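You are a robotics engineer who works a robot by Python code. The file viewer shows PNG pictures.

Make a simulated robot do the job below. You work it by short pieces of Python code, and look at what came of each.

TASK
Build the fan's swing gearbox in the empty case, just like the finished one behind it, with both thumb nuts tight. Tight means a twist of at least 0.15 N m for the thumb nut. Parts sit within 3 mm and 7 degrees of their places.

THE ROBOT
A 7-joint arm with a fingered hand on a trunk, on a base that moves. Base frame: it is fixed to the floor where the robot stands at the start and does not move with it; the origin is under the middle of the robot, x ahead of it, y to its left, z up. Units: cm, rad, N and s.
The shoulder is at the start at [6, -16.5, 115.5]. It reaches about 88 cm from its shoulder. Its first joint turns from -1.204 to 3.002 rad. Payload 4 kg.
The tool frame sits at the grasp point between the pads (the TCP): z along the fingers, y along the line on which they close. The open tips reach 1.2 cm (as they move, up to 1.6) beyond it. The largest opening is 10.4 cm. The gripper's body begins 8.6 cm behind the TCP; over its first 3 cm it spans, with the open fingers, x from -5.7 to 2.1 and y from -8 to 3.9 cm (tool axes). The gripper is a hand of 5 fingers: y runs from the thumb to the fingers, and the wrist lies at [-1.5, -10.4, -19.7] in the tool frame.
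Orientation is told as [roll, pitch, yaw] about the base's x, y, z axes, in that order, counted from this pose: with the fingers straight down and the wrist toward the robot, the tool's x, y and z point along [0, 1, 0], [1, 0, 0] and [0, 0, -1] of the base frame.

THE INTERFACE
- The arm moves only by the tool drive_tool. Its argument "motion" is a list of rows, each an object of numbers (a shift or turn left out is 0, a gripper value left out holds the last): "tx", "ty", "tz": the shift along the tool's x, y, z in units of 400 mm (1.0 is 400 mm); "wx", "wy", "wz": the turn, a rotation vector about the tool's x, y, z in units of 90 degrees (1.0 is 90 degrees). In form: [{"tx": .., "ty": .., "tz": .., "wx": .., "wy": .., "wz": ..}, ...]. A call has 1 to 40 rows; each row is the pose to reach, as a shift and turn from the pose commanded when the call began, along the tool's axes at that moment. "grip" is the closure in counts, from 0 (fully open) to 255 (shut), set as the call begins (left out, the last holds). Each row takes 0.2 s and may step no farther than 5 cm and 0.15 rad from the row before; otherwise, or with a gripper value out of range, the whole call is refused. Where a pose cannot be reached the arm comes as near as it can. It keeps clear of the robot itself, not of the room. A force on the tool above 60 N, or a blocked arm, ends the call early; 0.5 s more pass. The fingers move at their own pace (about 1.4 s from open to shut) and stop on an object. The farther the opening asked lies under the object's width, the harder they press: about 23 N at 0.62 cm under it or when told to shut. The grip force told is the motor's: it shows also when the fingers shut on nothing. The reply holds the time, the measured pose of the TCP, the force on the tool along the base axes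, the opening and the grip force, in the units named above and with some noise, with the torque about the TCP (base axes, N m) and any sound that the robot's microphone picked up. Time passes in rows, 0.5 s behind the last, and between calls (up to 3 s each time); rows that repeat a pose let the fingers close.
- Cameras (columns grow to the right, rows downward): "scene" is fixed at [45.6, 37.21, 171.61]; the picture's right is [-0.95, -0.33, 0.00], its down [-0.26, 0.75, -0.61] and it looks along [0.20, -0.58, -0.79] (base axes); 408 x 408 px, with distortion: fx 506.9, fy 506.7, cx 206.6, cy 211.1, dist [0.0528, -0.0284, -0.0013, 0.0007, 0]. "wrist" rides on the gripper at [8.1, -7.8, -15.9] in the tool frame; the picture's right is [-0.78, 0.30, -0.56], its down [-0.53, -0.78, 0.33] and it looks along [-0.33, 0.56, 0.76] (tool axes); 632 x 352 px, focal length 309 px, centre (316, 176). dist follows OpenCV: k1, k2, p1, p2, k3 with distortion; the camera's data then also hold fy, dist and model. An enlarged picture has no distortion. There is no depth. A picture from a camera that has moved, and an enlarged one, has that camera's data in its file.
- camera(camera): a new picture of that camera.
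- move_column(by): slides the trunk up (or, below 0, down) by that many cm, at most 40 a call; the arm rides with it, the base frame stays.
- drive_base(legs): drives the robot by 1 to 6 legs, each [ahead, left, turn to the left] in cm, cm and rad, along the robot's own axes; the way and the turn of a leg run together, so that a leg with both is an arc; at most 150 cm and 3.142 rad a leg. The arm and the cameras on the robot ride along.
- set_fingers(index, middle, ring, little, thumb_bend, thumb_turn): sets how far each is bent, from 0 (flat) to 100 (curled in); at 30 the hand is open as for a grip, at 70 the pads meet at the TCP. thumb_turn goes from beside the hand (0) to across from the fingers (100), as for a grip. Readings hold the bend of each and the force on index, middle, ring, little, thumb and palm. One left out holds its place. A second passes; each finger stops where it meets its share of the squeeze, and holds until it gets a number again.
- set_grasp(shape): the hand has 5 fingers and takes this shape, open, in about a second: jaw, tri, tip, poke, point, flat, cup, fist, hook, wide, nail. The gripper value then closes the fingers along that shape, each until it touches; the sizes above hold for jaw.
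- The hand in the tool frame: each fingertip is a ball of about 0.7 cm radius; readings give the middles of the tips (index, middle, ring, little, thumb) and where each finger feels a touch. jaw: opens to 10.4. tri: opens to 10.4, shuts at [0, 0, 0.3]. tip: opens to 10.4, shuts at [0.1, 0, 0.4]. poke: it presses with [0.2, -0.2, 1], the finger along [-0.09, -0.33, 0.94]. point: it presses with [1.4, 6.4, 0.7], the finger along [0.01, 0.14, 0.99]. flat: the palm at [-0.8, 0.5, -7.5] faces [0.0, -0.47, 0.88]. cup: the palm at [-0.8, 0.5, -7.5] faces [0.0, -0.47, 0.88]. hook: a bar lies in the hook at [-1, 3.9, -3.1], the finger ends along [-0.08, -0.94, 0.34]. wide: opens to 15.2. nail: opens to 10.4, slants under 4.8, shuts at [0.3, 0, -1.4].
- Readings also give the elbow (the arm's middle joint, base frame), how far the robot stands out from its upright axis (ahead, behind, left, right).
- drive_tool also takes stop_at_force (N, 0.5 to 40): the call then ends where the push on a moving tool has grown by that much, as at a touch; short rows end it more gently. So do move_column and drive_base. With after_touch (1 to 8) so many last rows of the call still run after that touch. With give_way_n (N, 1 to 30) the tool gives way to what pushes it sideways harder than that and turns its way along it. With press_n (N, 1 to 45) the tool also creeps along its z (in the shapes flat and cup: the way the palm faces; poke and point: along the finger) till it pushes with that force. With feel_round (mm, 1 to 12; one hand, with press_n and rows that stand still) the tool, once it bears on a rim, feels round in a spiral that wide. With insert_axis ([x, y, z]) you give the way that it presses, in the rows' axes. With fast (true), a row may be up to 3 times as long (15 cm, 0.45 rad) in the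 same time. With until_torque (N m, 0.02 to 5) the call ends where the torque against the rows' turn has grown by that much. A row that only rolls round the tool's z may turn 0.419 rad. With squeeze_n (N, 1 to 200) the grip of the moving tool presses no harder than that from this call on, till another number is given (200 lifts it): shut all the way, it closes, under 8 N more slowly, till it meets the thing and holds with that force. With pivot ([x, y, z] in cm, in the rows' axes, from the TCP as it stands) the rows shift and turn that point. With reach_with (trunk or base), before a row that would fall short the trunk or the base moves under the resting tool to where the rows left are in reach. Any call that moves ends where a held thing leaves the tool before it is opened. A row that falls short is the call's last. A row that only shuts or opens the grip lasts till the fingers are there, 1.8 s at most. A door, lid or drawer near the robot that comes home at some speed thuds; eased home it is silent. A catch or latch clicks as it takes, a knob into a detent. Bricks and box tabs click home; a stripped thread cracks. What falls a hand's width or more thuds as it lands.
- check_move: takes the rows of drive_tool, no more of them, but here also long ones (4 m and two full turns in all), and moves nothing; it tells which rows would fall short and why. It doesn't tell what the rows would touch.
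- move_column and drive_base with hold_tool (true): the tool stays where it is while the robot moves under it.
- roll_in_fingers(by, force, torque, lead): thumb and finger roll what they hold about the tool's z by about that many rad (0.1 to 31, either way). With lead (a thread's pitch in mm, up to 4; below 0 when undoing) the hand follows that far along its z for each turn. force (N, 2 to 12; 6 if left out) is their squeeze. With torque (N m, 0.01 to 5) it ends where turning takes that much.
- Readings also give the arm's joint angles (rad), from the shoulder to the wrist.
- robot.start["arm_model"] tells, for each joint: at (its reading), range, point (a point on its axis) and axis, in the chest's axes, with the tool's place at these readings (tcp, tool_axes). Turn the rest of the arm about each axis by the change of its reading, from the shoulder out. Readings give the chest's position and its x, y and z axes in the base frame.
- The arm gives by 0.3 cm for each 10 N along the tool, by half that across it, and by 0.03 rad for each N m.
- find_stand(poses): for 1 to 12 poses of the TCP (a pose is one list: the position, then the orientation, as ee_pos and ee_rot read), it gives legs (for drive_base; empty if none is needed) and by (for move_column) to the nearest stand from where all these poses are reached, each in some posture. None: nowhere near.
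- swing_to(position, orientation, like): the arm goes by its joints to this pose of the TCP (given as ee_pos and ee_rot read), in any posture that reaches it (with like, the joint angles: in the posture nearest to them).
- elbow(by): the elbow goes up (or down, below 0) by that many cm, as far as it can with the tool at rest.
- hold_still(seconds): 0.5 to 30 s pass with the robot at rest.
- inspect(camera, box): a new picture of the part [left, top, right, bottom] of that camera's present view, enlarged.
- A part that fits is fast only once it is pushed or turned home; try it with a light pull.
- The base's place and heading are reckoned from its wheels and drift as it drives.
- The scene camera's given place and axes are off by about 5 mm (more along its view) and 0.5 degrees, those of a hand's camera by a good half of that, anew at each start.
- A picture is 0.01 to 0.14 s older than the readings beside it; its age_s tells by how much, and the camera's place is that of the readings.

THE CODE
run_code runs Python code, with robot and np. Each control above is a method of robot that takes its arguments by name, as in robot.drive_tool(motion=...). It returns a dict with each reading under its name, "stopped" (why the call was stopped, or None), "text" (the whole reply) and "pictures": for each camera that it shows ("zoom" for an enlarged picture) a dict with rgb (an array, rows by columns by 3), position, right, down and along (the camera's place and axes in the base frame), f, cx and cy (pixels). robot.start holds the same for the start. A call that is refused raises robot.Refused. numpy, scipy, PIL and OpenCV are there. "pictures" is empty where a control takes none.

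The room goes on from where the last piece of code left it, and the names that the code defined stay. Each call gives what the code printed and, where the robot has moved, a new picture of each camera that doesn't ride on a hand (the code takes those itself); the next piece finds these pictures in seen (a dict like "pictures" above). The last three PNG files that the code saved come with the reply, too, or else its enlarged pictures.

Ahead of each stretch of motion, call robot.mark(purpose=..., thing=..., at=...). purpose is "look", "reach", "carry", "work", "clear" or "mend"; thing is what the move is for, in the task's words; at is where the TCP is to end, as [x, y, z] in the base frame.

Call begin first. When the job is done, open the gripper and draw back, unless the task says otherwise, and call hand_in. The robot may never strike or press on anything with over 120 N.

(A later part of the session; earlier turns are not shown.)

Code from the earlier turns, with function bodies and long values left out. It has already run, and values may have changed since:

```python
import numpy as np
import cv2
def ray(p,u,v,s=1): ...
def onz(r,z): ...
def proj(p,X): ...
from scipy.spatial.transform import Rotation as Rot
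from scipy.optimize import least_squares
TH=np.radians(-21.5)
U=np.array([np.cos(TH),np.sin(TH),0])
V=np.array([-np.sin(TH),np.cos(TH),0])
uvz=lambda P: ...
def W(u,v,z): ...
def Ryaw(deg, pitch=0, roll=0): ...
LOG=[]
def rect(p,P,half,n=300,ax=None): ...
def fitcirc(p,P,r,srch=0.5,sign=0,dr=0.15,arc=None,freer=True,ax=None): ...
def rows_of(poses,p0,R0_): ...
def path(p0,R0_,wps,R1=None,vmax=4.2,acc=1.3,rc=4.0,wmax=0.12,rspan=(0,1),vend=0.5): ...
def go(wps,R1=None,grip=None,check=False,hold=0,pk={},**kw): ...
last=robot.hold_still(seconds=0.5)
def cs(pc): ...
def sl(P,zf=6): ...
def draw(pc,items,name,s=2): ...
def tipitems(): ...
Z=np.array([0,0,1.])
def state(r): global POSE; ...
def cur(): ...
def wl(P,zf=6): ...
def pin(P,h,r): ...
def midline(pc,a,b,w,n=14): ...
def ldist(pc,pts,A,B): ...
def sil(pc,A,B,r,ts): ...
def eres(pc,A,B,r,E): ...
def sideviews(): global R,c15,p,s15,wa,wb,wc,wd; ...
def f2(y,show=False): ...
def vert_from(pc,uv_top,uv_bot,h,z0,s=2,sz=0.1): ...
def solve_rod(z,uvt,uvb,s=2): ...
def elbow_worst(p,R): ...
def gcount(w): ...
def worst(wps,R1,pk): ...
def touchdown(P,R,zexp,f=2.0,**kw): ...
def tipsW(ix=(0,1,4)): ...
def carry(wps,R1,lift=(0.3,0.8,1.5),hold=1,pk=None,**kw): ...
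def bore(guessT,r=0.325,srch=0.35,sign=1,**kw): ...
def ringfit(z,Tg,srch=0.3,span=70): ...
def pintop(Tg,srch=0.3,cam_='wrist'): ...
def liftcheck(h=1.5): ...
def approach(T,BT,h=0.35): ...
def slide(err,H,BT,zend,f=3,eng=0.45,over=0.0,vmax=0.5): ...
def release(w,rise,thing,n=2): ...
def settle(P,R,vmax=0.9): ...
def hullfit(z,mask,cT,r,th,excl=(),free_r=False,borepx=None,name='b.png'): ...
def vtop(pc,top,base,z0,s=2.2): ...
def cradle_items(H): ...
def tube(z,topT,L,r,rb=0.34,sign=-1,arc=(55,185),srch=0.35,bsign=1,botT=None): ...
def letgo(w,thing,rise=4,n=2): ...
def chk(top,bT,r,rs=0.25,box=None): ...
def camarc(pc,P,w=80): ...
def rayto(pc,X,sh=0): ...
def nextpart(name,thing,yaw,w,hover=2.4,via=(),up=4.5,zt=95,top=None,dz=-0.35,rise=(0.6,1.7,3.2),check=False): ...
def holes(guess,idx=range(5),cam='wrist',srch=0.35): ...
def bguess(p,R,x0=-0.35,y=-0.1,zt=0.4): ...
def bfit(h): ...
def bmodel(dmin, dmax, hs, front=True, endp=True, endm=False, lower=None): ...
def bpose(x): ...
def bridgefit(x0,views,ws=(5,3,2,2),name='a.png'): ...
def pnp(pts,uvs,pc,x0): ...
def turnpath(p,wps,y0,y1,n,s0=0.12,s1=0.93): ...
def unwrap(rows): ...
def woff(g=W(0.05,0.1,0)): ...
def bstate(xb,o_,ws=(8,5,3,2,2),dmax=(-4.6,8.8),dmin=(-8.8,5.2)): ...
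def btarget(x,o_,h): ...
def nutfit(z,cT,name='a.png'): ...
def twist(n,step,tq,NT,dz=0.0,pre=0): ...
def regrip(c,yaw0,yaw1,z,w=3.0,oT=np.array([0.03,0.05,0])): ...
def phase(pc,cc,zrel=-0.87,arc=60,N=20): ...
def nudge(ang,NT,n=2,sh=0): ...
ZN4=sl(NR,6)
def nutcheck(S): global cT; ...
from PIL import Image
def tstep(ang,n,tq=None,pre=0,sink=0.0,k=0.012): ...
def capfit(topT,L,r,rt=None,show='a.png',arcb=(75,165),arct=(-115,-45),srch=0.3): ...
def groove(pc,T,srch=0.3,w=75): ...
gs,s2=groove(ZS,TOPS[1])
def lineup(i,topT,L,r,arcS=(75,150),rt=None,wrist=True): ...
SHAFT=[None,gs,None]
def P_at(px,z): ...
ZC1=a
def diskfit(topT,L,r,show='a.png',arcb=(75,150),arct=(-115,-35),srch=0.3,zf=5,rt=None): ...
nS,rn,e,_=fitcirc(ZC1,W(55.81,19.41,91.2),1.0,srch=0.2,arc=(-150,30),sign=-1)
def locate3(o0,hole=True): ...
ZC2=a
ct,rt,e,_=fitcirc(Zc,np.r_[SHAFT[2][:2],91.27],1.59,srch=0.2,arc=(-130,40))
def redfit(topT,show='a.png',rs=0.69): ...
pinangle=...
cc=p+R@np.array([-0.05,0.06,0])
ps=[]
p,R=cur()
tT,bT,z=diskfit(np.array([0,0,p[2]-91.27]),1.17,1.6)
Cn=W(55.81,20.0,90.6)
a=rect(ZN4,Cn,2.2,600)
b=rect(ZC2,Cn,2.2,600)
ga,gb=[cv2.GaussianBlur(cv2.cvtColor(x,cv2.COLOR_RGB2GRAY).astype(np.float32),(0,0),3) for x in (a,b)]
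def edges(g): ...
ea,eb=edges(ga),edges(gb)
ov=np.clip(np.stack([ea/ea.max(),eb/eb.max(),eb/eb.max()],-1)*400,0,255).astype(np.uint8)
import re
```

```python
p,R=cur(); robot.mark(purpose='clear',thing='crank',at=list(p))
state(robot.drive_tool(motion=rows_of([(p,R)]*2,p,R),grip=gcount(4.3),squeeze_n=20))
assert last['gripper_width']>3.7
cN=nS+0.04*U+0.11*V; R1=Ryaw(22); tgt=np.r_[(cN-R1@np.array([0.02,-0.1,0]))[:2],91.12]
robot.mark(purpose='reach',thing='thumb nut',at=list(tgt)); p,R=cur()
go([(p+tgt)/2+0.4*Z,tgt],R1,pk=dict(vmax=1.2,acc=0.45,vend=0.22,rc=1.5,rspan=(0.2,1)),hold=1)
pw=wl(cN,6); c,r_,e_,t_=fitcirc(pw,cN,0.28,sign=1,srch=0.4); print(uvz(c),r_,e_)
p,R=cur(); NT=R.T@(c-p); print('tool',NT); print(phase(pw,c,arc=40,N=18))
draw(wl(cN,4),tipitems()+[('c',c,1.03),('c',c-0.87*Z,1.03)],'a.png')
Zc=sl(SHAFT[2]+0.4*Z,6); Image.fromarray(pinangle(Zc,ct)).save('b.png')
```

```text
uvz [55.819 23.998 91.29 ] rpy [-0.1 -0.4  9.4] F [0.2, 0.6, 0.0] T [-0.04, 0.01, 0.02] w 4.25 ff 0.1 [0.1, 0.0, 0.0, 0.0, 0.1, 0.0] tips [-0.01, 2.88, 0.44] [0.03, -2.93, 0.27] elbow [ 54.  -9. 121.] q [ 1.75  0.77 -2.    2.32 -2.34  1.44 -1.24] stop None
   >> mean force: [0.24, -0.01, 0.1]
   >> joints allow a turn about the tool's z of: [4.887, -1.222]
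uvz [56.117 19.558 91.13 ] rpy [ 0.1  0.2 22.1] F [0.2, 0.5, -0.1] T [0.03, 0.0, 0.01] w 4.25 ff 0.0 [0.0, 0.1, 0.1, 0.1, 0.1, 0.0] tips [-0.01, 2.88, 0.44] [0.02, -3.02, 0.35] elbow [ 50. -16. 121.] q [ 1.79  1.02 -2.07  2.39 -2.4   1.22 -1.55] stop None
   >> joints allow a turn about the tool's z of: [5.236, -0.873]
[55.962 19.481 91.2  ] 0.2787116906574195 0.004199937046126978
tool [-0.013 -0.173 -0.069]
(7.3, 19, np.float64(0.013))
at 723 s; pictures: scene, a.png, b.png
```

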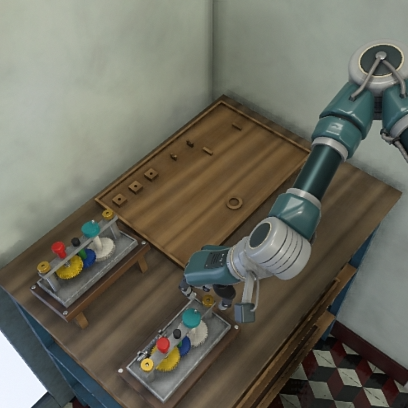

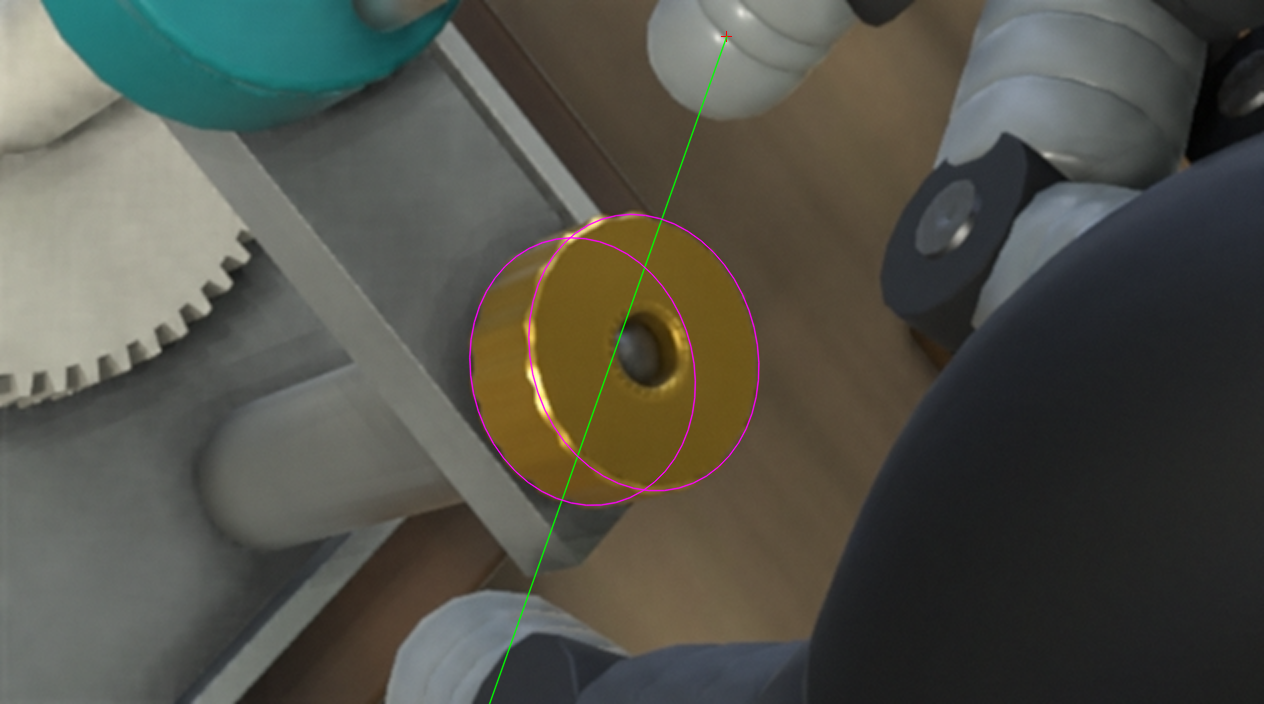

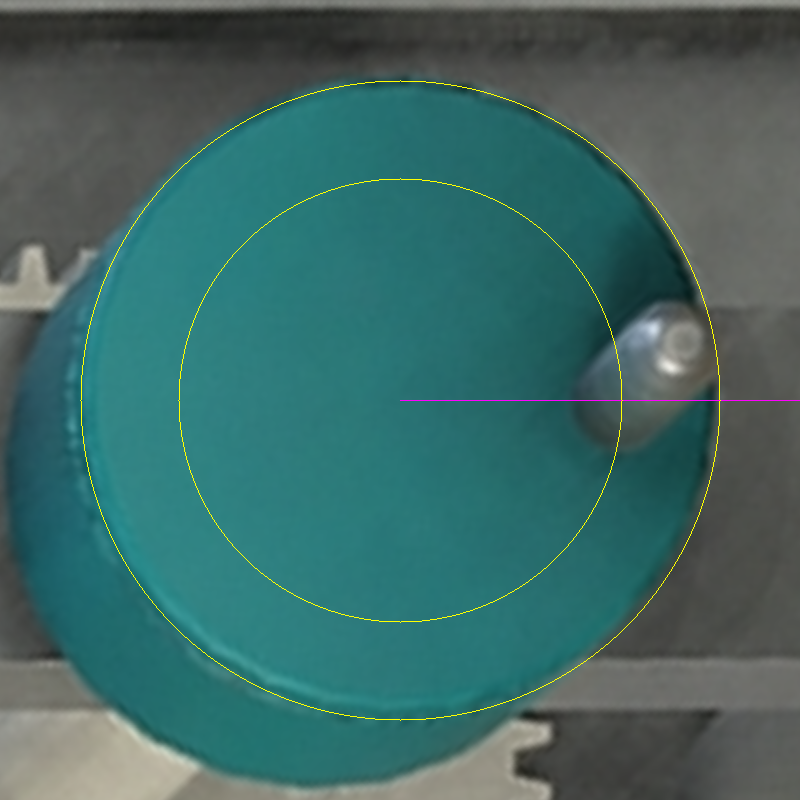

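```python
p,R=cur(); robot.mark(purpose='work',thing='thumb nut',at=list(p))
p1=p+R@np.array([-0.035,-0.04,0.04])
r=state(robot.drive_tool(motion=rows_of([(p1,R)]*5,p,R),grip=255,squeeze_n=10))
pw=wl(cN,6); c,r_,e_,t_=fitcirc(pw,cN,0.28,sign=1); p,R=cur(); NT=R.T@(c-p); print('tool',NT); print(phase(pw,c,arc=35,N=18))
draw(wl(cN,4),tipitems()+[('c',c,1.03),('c',c-0.87*Z,1.03)],'a.png');
```

```text
uvz [56.042 19.421 91.02 ] rpy [-0.   0.3 21.8] F [-1.0, -2.5, -0.1] T [-0.01, 0.02, -0.03] w 1.3 ff 10.0 [8.7, 0.0, 0.0, 0.1, 9.7, 0.1] tips [0.07, 1.31, 0.44] [0.0, -1.72, 0.31] elbow [ 50. -16. 120.] q [ 1.79  1.02 -2.07  2.39 -2.4   1.22 -1.55] stop None
   >> mean force: [-1.21, -1.31, 0.09]
   >> touch: [[0.19, 0.92, 0.36], -, -, -, [0.1, -1.22, 0.23]]
   >> joints allow a turn about the tool's z of: [5.236, -0.873]
tool [ 0.164 -0.148 -0.179]
(5.9, 20, np.float64(0.015))
at 726 s; pictures: scene, a.png
```

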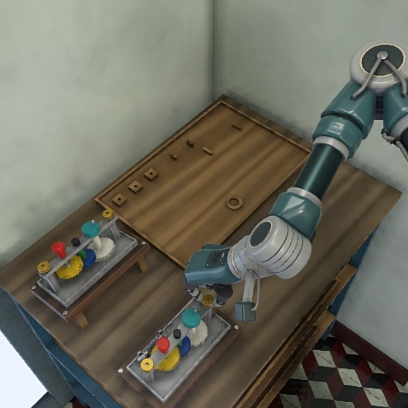

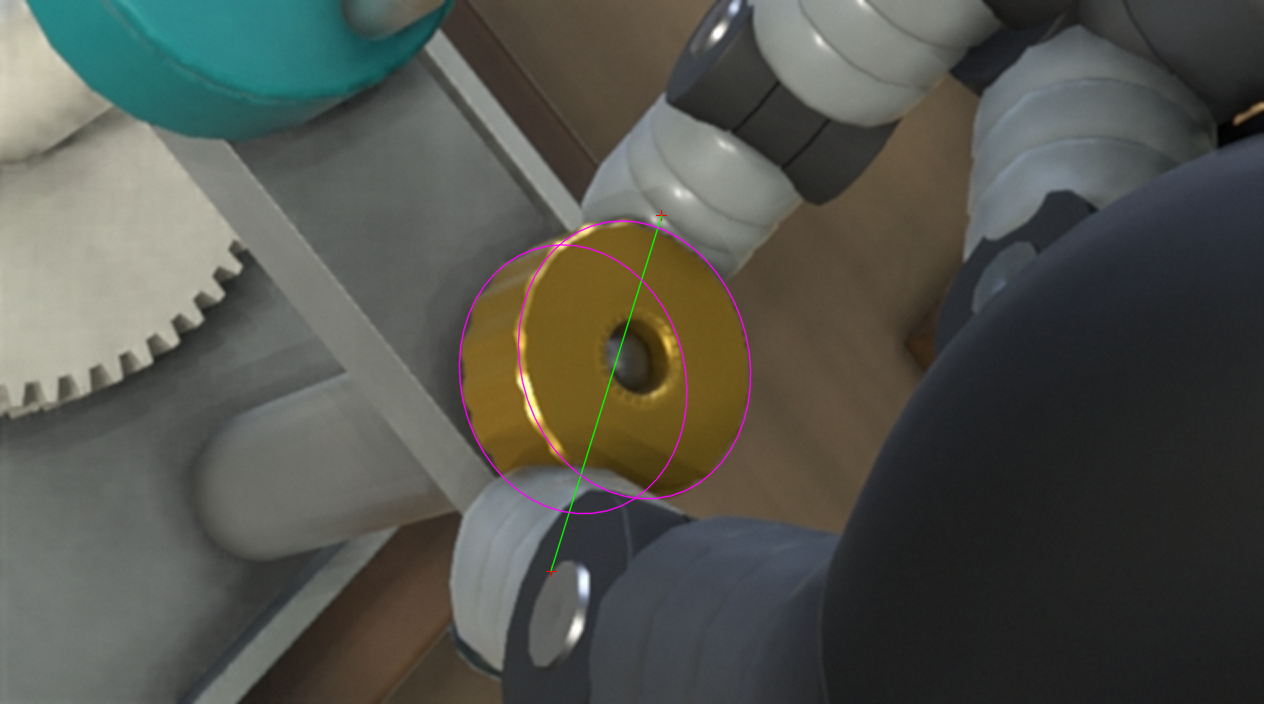

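```python
p,R=cur(); cc=p+R@np.array([0.13,-0.15,0]); sh=R@np.array([0.11,-0.02,0]); ps=[]
for k in (0,1,2,3,4):
    Q=Rot.from_rotvec(-0.0625*k*Z).as_matrix(); ps.append((cc+Q@(p+sh-cc),Q@R))
r=state(robot.drive_tool(motion=rows_of(ps,p,R),until_torque=0.21,grip=255,squeeze_n=200))
for i in range(3):
    ft=np.array(last['fingertips']); F=np.array(last['force'])
    if last['torque'][2]>=0.195 or abs(ft[0,0]-ft[4,0])>0.85 or (ft[0,1]-ft[4,1])<2.55 or np.hypot(*F[:2])>7: break
    r=tstep(0.13,2)
pw=wl(cN,6); c,r_,e_,t_=fitcirc(pw,cN,0.28,sign=1); p,R=cur(); NT=R.T@(c-p); print('tool',NT); print(phase(pw,c,arc=35,N=18))
draw(wl(cN,4),tipitems()+[('c',c,1.03),('c',c-0.87*Z,1.03)],'a.png');
```

```text
uvz [55.841 19.438 91.16 ] rpy [0.1 0.2 7.4] F [1.0, -3.7, -0.2] T [-0.03, -0.02, 0.05] w 1.16 ff 23.2 [22.3, 0.1, 0.1, 0.0, 21.9, 0.1] tips [0.1, 1.22, 0.38] [-0.4, -1.47, 0.24] elbow [ 52. -13. 120.] q [ 1.75  0.93 -2.02  2.39 -2.37  1.42 -1.28] stop None
   >> touch: [[0.08, 0.87, 0.41], -, -, -, [-0.28, -1.05, 0.28]]
   >> joints allow a turn about the tool's z of: [4.887, -1.047]
uvz [55.858 19.424 91.15 ] rpy [0.3 0.2 0.4] F [-1.0, -2.8, -0.4] T [-0.01, -0.04, 0.15] w 1.13 ff 23.0 [22.2, 0.1, 0.0, 0.0, 23.9, 0.1] tips [0.1, 1.22, 0.38] [-0.39, -1.53, 0.19] elbow [ 52. -12. 120.] q [ 1.73  0.88 -2.    2.38 -2.34  1.52 -1.16] stop None
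   >> touch: [[0.06, 0.85, 0.43], -, -, -, [-0.29, -1.07, 0.27]]
   >> joints allow a turn about the tool's z of: [4.712, -1.222]
uvz [55.751 19.586 91.02 ] rpy [ 0.4  0.2 -6.9] F [-0.1, -2.5, 1.4] T [0.0, -0.02, 0.21] w 1.09 ff 22.9 [24.9, 0.0, 0.0, 0.0, 25.7, 0.1] tips [0.17, 1.19, 0.38] [-0.27, -1.58, 0.3] elbow [ 53. -10. 121.] q [ 1.74  0.83 -2.    2.36 -2.28  1.59 -1.03] stop None
   >> touch: [[0.1, 0.95, 0.43], -, -, -, [-0.17, -1.09, 0.3]]
   >> joints allow a turn about the tool's z of: [4.712, -1.396]
tool [-0.021 -0.08  -0.18 ]
(7.9, 18, np.float64(0.014))
at 729 s; pictures: scene, a.png
```

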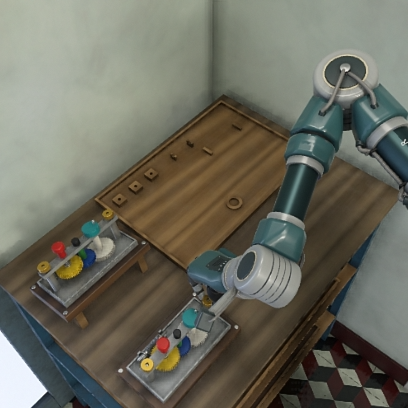

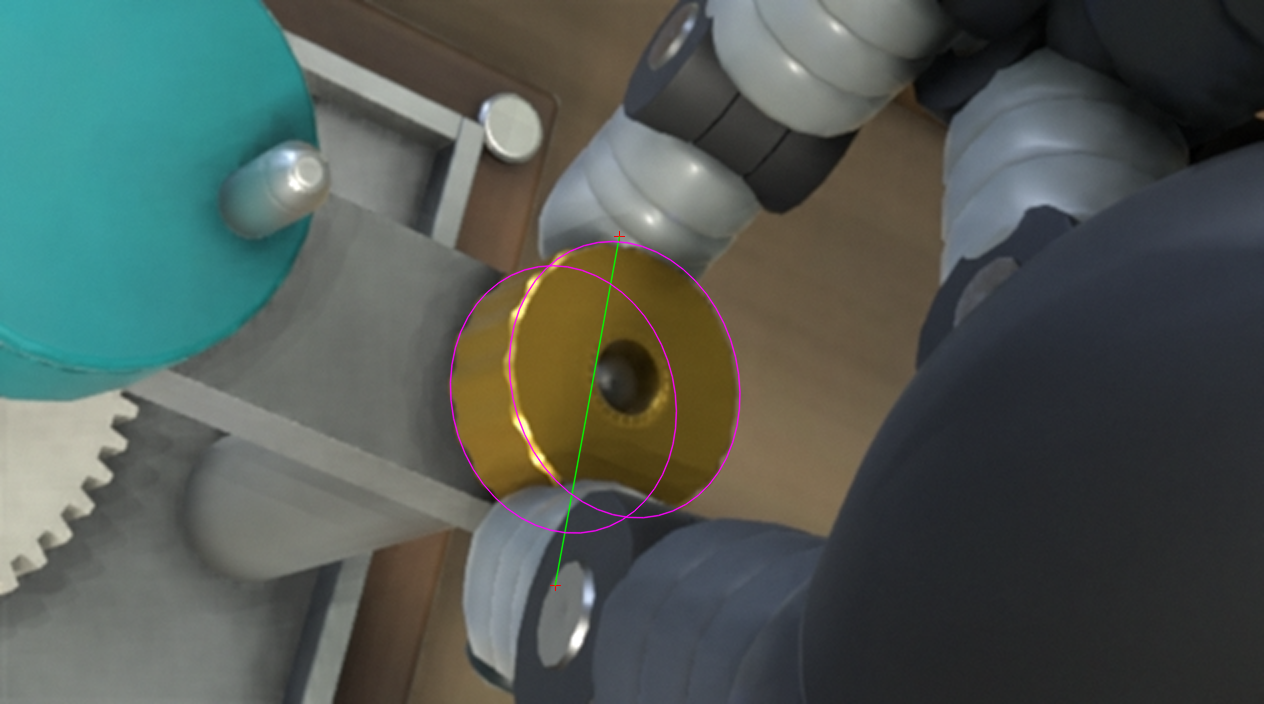

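```python
p,R=cur(); Pend=W(55,9,102)
ps=[(p,R),(p,R),(p+0.4*Z,R),(p+1.3*Z,R)]+path(p+1.3*Z,R,[p+6*Z,Pend],Ryaw(-7),rc=4,vmax=3.0,acc=0.9,vend=0.6)
print(min(elbow_worst(a,b) for a,b in ps)); chk=robot.check_move(motion=rows_of(ps,p,R))['text']; print(chk)
assert min(elbow_worst(a,b) for a,b in ps)>-28.5 and 'every row' in chk
robot.mark(purpose='clear',thing='thumb nut',at=list(Pend))
r=state(robot.drive_tool(motion=rows_of(ps,p,R),grip=0))
ZF=sl(W(55.8,27,89.5),4); Image.fromarray(ZF['rgb']).resize((1000,1000),Image.LANCZOS).save('a.png')
a=robot.inspect(camera='scene',box=[25,200,125,300])['pictures']['zoom']; Image.fromarray(a['rgb']).resize((1000,1000),Image.LANCZOS).save('b.png')
a=robot.inspect(camera='scene',box=[90,80,320,310])['pictures']['zoom']; Image.fromarray(a['rgb']).resize((1000,1000),Image.LANCZOS).save('c.png')
```

```text
-23.25780618411319
would fall short: row 11, 12 (row 11: joint 4 at its end (1 is at the shoulder); short by 0.9 cm and 0.0 rad; the last pose is in reach with the trunk moved by -5.0 cm; with reach_with the robot looks for a place from which the rows are in reach)
fingertips at the last pose, as now bent (base frame): [[55.7, -12.3, 101.7], [53.9, -12.5, 108.0], [53.0, -13.8, 108.7], [52.2, -14.7, 109.1], [53.0, -11.3, 101.8]]
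Traceback (most recent call last):
  File "code274", line 4, in <module>
    assert min(elbow_worst(a,b) for a,b in ps)>-28.5 and 'every row' in chk
           ^^^^^^^^^^^^^^^^^^^^^^^^^^^^^^^^^^^^^^^^^^^^^^^^^^^^^^^^^^^^^^^^
AssertionError
at 729 s; pictures: scene
```

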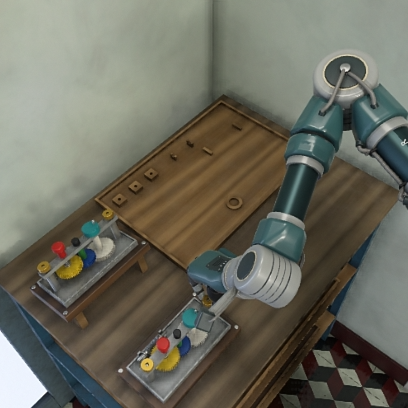

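```python
p,R=cur(); Pend=W(59,7,102)
ps=[(p,R),(p,R),(p+0.4*Z,R),(p+1.3*Z,R)]+path(p+1.3*Z,R,[p+6*Z,Pend],Ryaw(-7),rc=4,vmax=3.0,acc=0.9,vend=0.6)
print(min(elbow_worst(a,b) for a,b in ps)); chk=robot.check_move(motion=rows_of(ps,p,R))['text']; print(chk)
assert min(elbow_worst(a,b) for a,b in ps)>-28.5 and 'every row' in chk
robot.mark(purpose='clear',thing='thumb nut',at=list(Pend))
r=state(robot.drive_tool(motion=rows_of(ps,p,R),grip=0))
ZF=sl(W(55.8,27,89.5),4); Image.fromarray(ZF['rgb']).resize((1000,1000),Image.LANCZOS).save('a.png')
a=robot.inspect(camera='scene',box=[25,200,125,300])['pictures']['zoom']; Image.fromarray(a['rgb']).resize((1000,1000),Image.LANCZOS).save('b.png')
a=robot.inspect(camera='scene',box=[90,80,320,310])['pictures']['zoom']; Image.fromarray(a['rgb']).resize((1000,1000),Image.LANCZOS).save('c.png')
```

```text
-24.56992255492004
every row is in reach
fingertips at the last pose, as now bent (base frame): [[58.6, -15.6, 101.7], [56.9, -15.9, 108.0], [55.9, -17.2, 108.7], [55.2, -18.1, 109.1], [56.0, -14.7, 101.8]]
uvz [ 59.084   6.84  102.12 ] rpy [-0.2  0.1 -7.8] F [-0.4, 0.4, 0.0] T [0.02, 0.01, -0.01] w 9.81 ff 0.1 [0.1, 0.0, 0.0, 0.0, 0.0, 0.1] tips [-0.01, 5.81, 0.16] [0.06, -6.0, 0.1] elbow [ 42. -24. 121.] q [ 2.03  1.35 -1.86  2.42 -2.04  1.6  -1.59] stop None
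   >> joints allow a turn about the tool's z of: [5.061, -1.047]
at 736 s; pictures: scene, a.png, b.png, c.png
```

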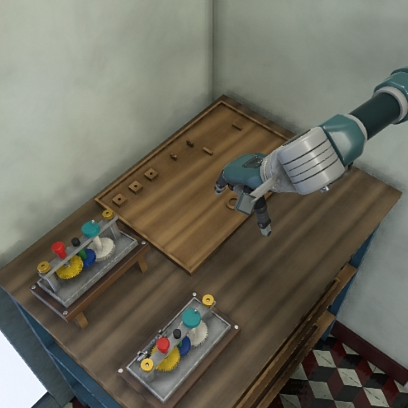

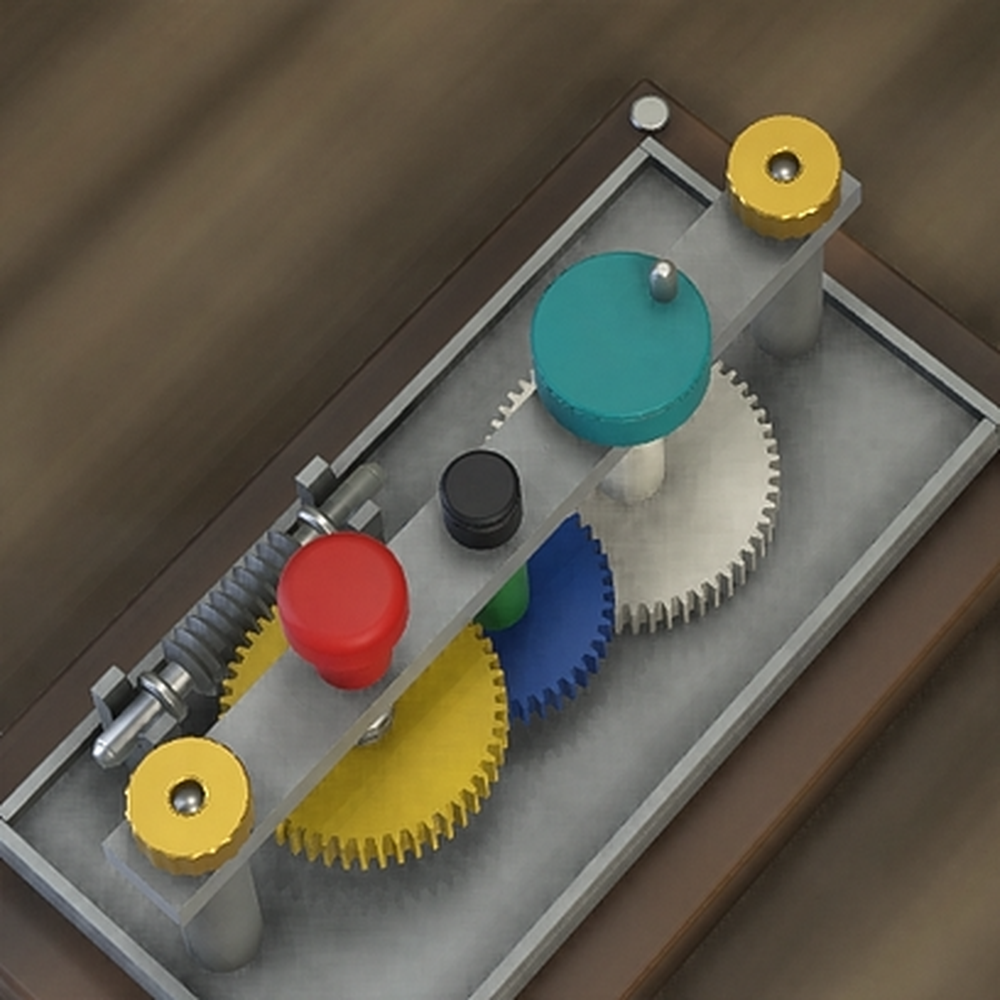

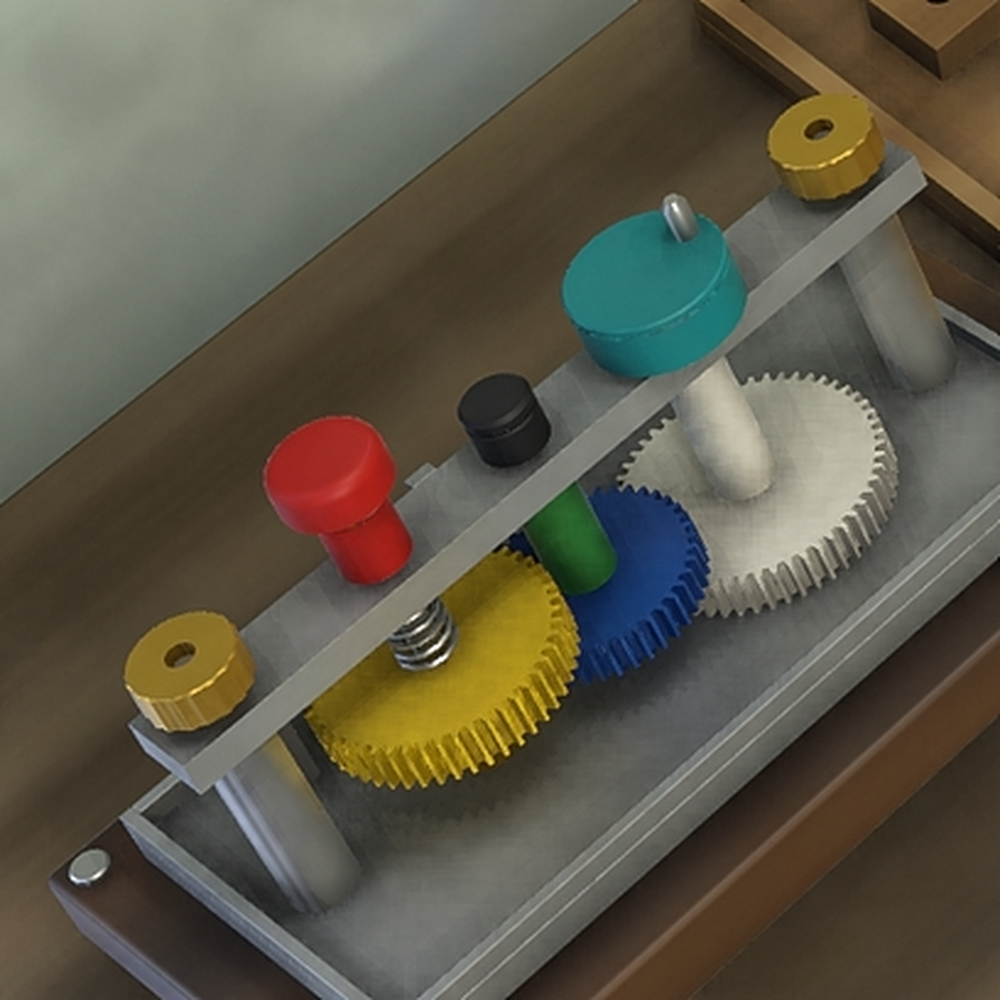

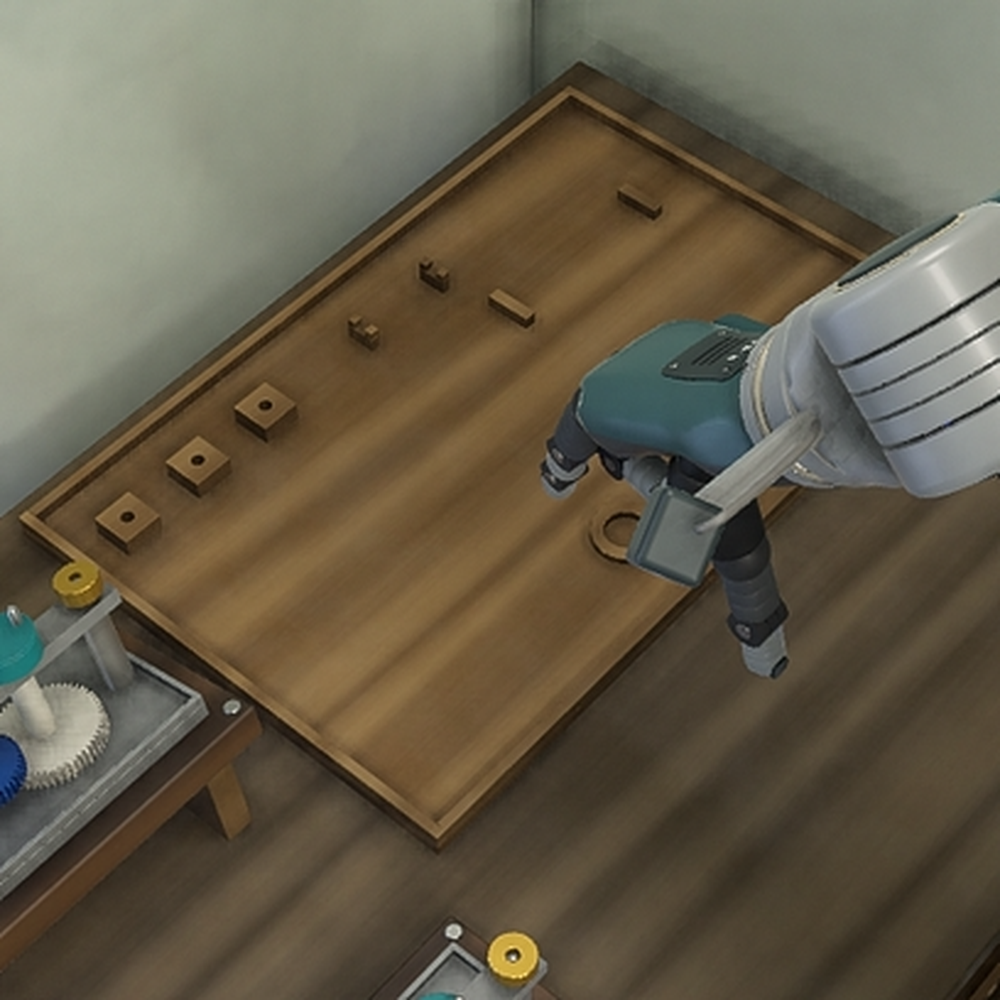

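```python
sF=1000/ZF['rgb'].shape[1]
Pz=lambda px,z_: onz(ray(ZF,*px,s=sF),z_)
nL,_,_,_=fitcirc(ZF,W(55.75,34.72,91.2),1.0,srch=0.2,arc=(-150,30),sign=-1); nR,_,_,_=fitcirc(ZF,nS,1.0,srch=0.2,arc=(-150,30),sign=-1)
print('nuts',uvz(nL),uvz(nR),phase(ZF,nR,arc=45,N=18),phase(ZF,nL,arc=45,N=18),phase(ZC1,nL,arc=45,N=18))
Sm=cs(robot.inspect(camera='scene',box=[25,200,125,300])['pictures']['zoom']); sc=1000/Sm['rgb'].shape[1]
X=np.array([nL,nR,Pz((178,908),89.9),Pz((862,187),89.9),Pz((104,850),89.9),np.r_[nL[:2],84.53],np.r_[nR[:2],84.53]])
uv=np.array([(180,655),(819,129),(190,765),(918,163),(131,727),(318,876),(917,358)],float); uv=(uv+.5)/sc-.5
O=(nL+nR)/2
def Tm_(x,P): return Rot.from_rotvec(x[:3]).apply(P-O)+x[3:]
s=least_squares(lambda x:(proj(Sm,Tm_(x,X))-uv).ravel(),np.r_[0.3*V,W(81,27,94.8)]); print('tilt',np.degrees(np.linalg.norm(s.x[:3])),'res px',np.abs(s.fun).max()*sc)
circ=[(SHAFT[0],92.72,1.075),(SHAFT[0],90.1,0.69),(gs,91.15,0.69),(gs,90.1,0.7),(ct,91.27,1.59),(ct,90.1,1.6),(nL,91.2,1.0),(nR,91.2,1.0),(ct-1.11*V,91.27,0.24)]
th=np.linspace(0,2*np.pi,49); E=np.cos(th)[:,None]*U+np.sin(th)[:,None]*V
pts=[np.r_[c_[:2],z_]+r_*E for c_,z_,r_ in circ]
draw(Sm,[('l',Tm_(s.x,q),(255,0,255)) for q in pts],'a.png',s=2.5); draw(ZF,[('l',q,(255,0,255)) for q in pts],'b.png',s=2.5);
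```

```text
nuts [55.753 34.749 91.2  ] [55.812 19.442 91.2  ] (8.3, 18, np.float64(0.009)) (19.7, 18, np.float64(0.01)) (19.5, 18, np.float64(0.01))
tilt 11.138623902452078 res px 5.5989931564144255
at 736 s; pictures: a.png, b.png
```

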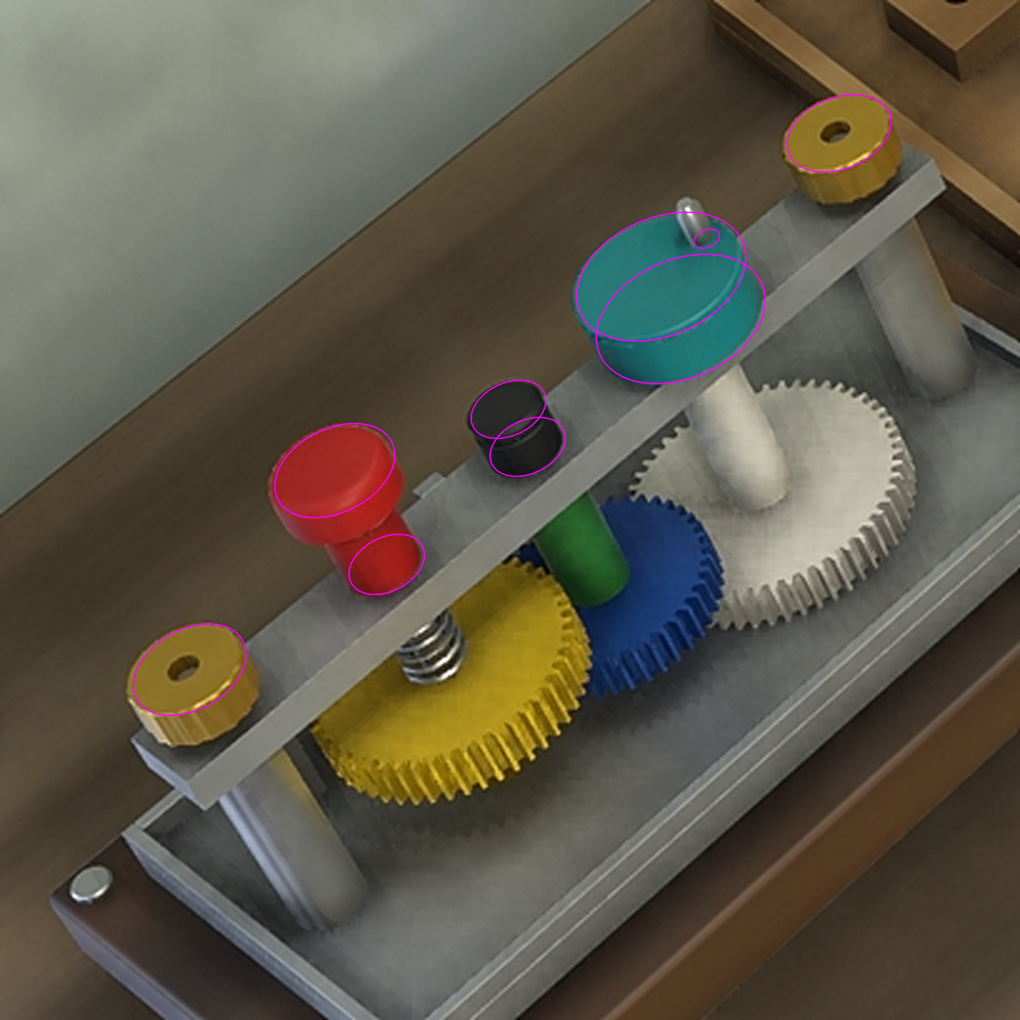

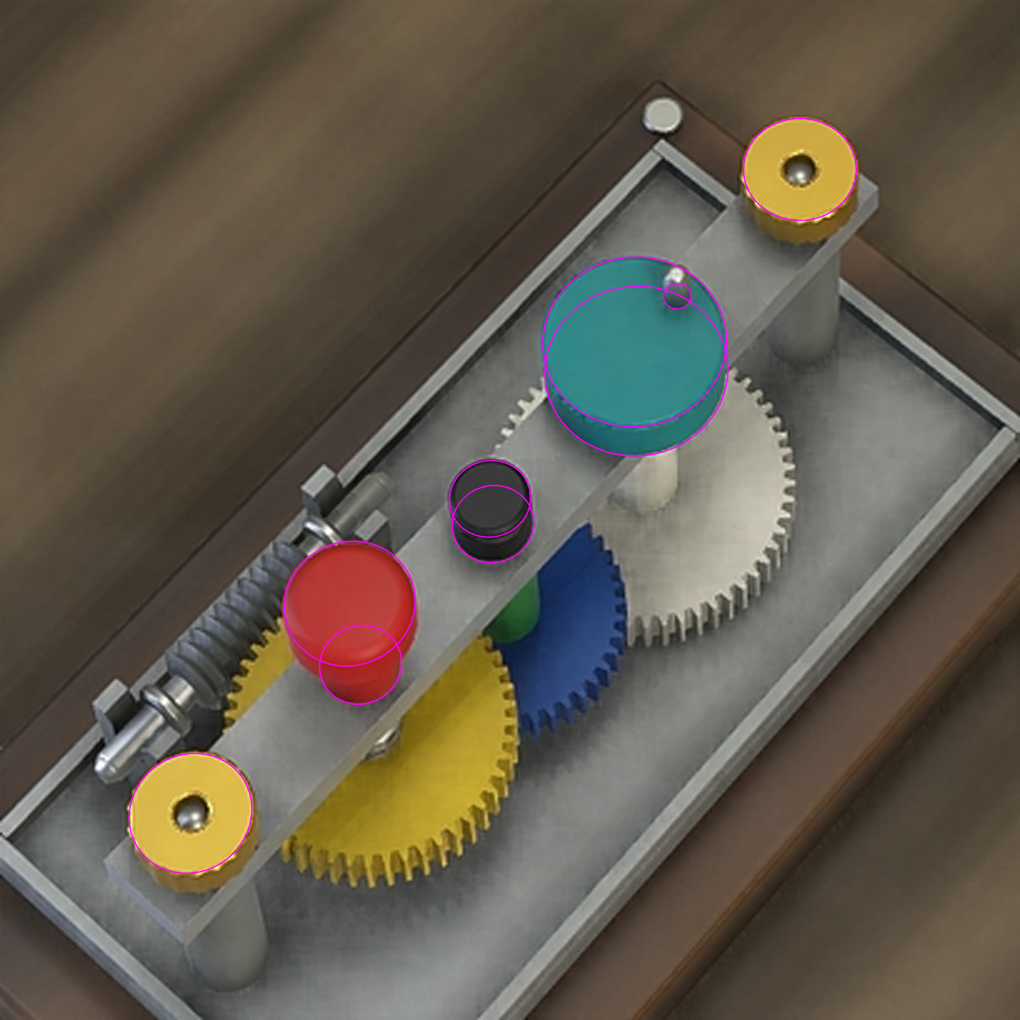

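```python
Rm=Rot.from_rotvec(s.x[:3]).as_matrix(); Um,Vm=Rm@U,Rm@V
Cm=Tm_(s.x,ct); zq=sl(Cm,6)
cm,rm,e,_=fitcirc(zq,Cm,1.59,srch=0.15,arc=(-105,75),ax=(Um,Vm),freer=False); print(e,(cm-Cm)@Um,(cm-Cm)@Vm)
t=rect(zq,cm,2.0,800,ax=(Um,Vm)); cv2.line(t,(400,400),(800,400),(255,0,255),1); cv2.circle(t,(400,400),222,(255,255,0),1); cv2.circle(t,(400,400),319,(255,255,0),1)
Zc=sl(SHAFT[2]+0.4*Z,6); c2,_,_,_=fitcirc(Zc,ct,1.59,srch=0.1,arc=(-130,40))
Image.fromarray(np.hstack([t,pinangle(Zc,c2)])).save('a.png')
```

```text
0.006343597202989493 0.008288448133512791 0.0645482774655831
at 736 s; pictures: a.png
```

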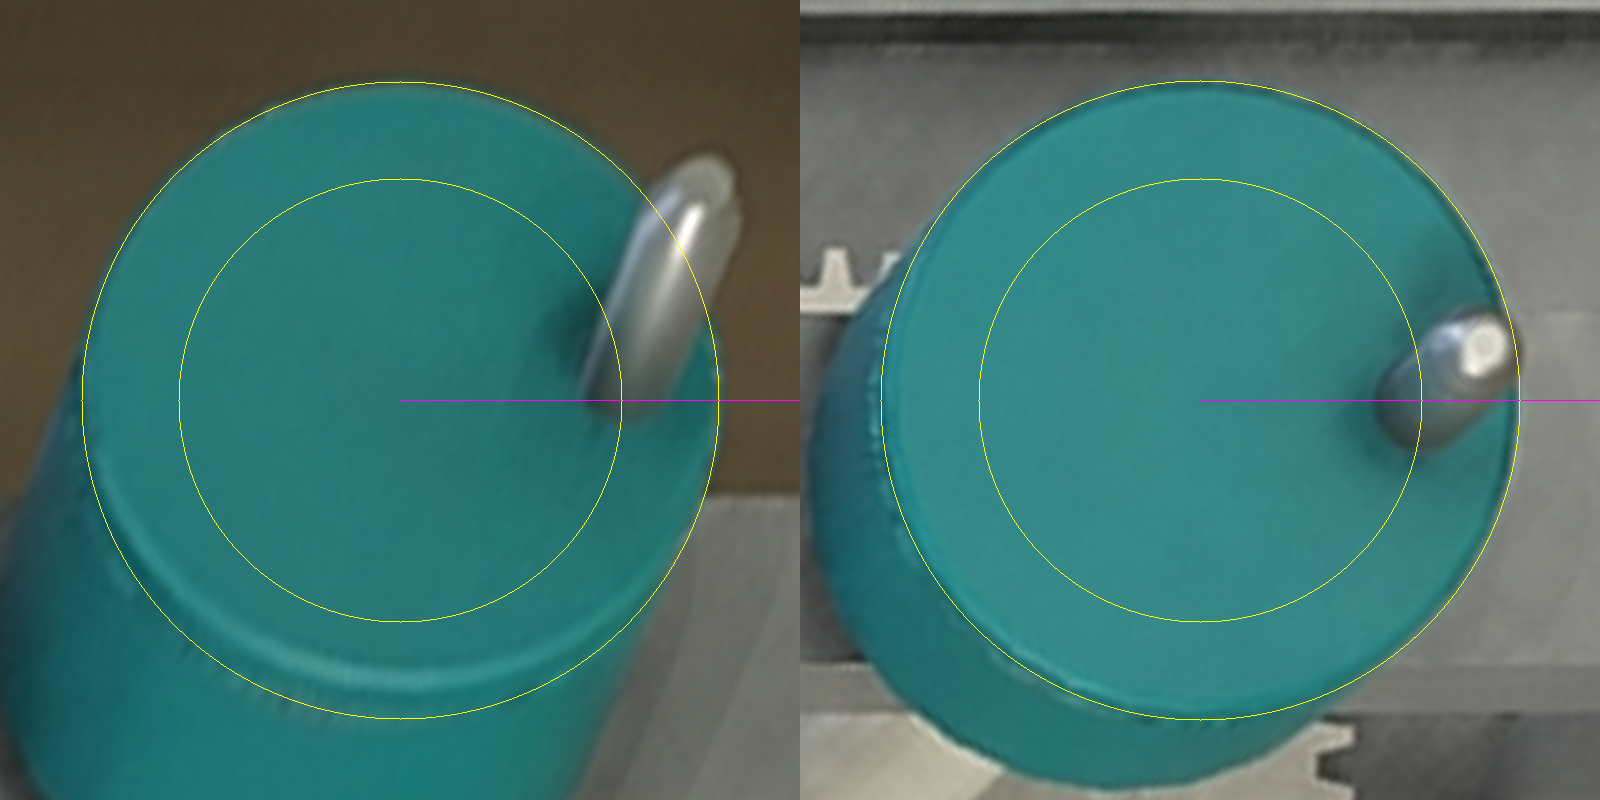

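Request:
hand_in()

```text
Handed in.
```

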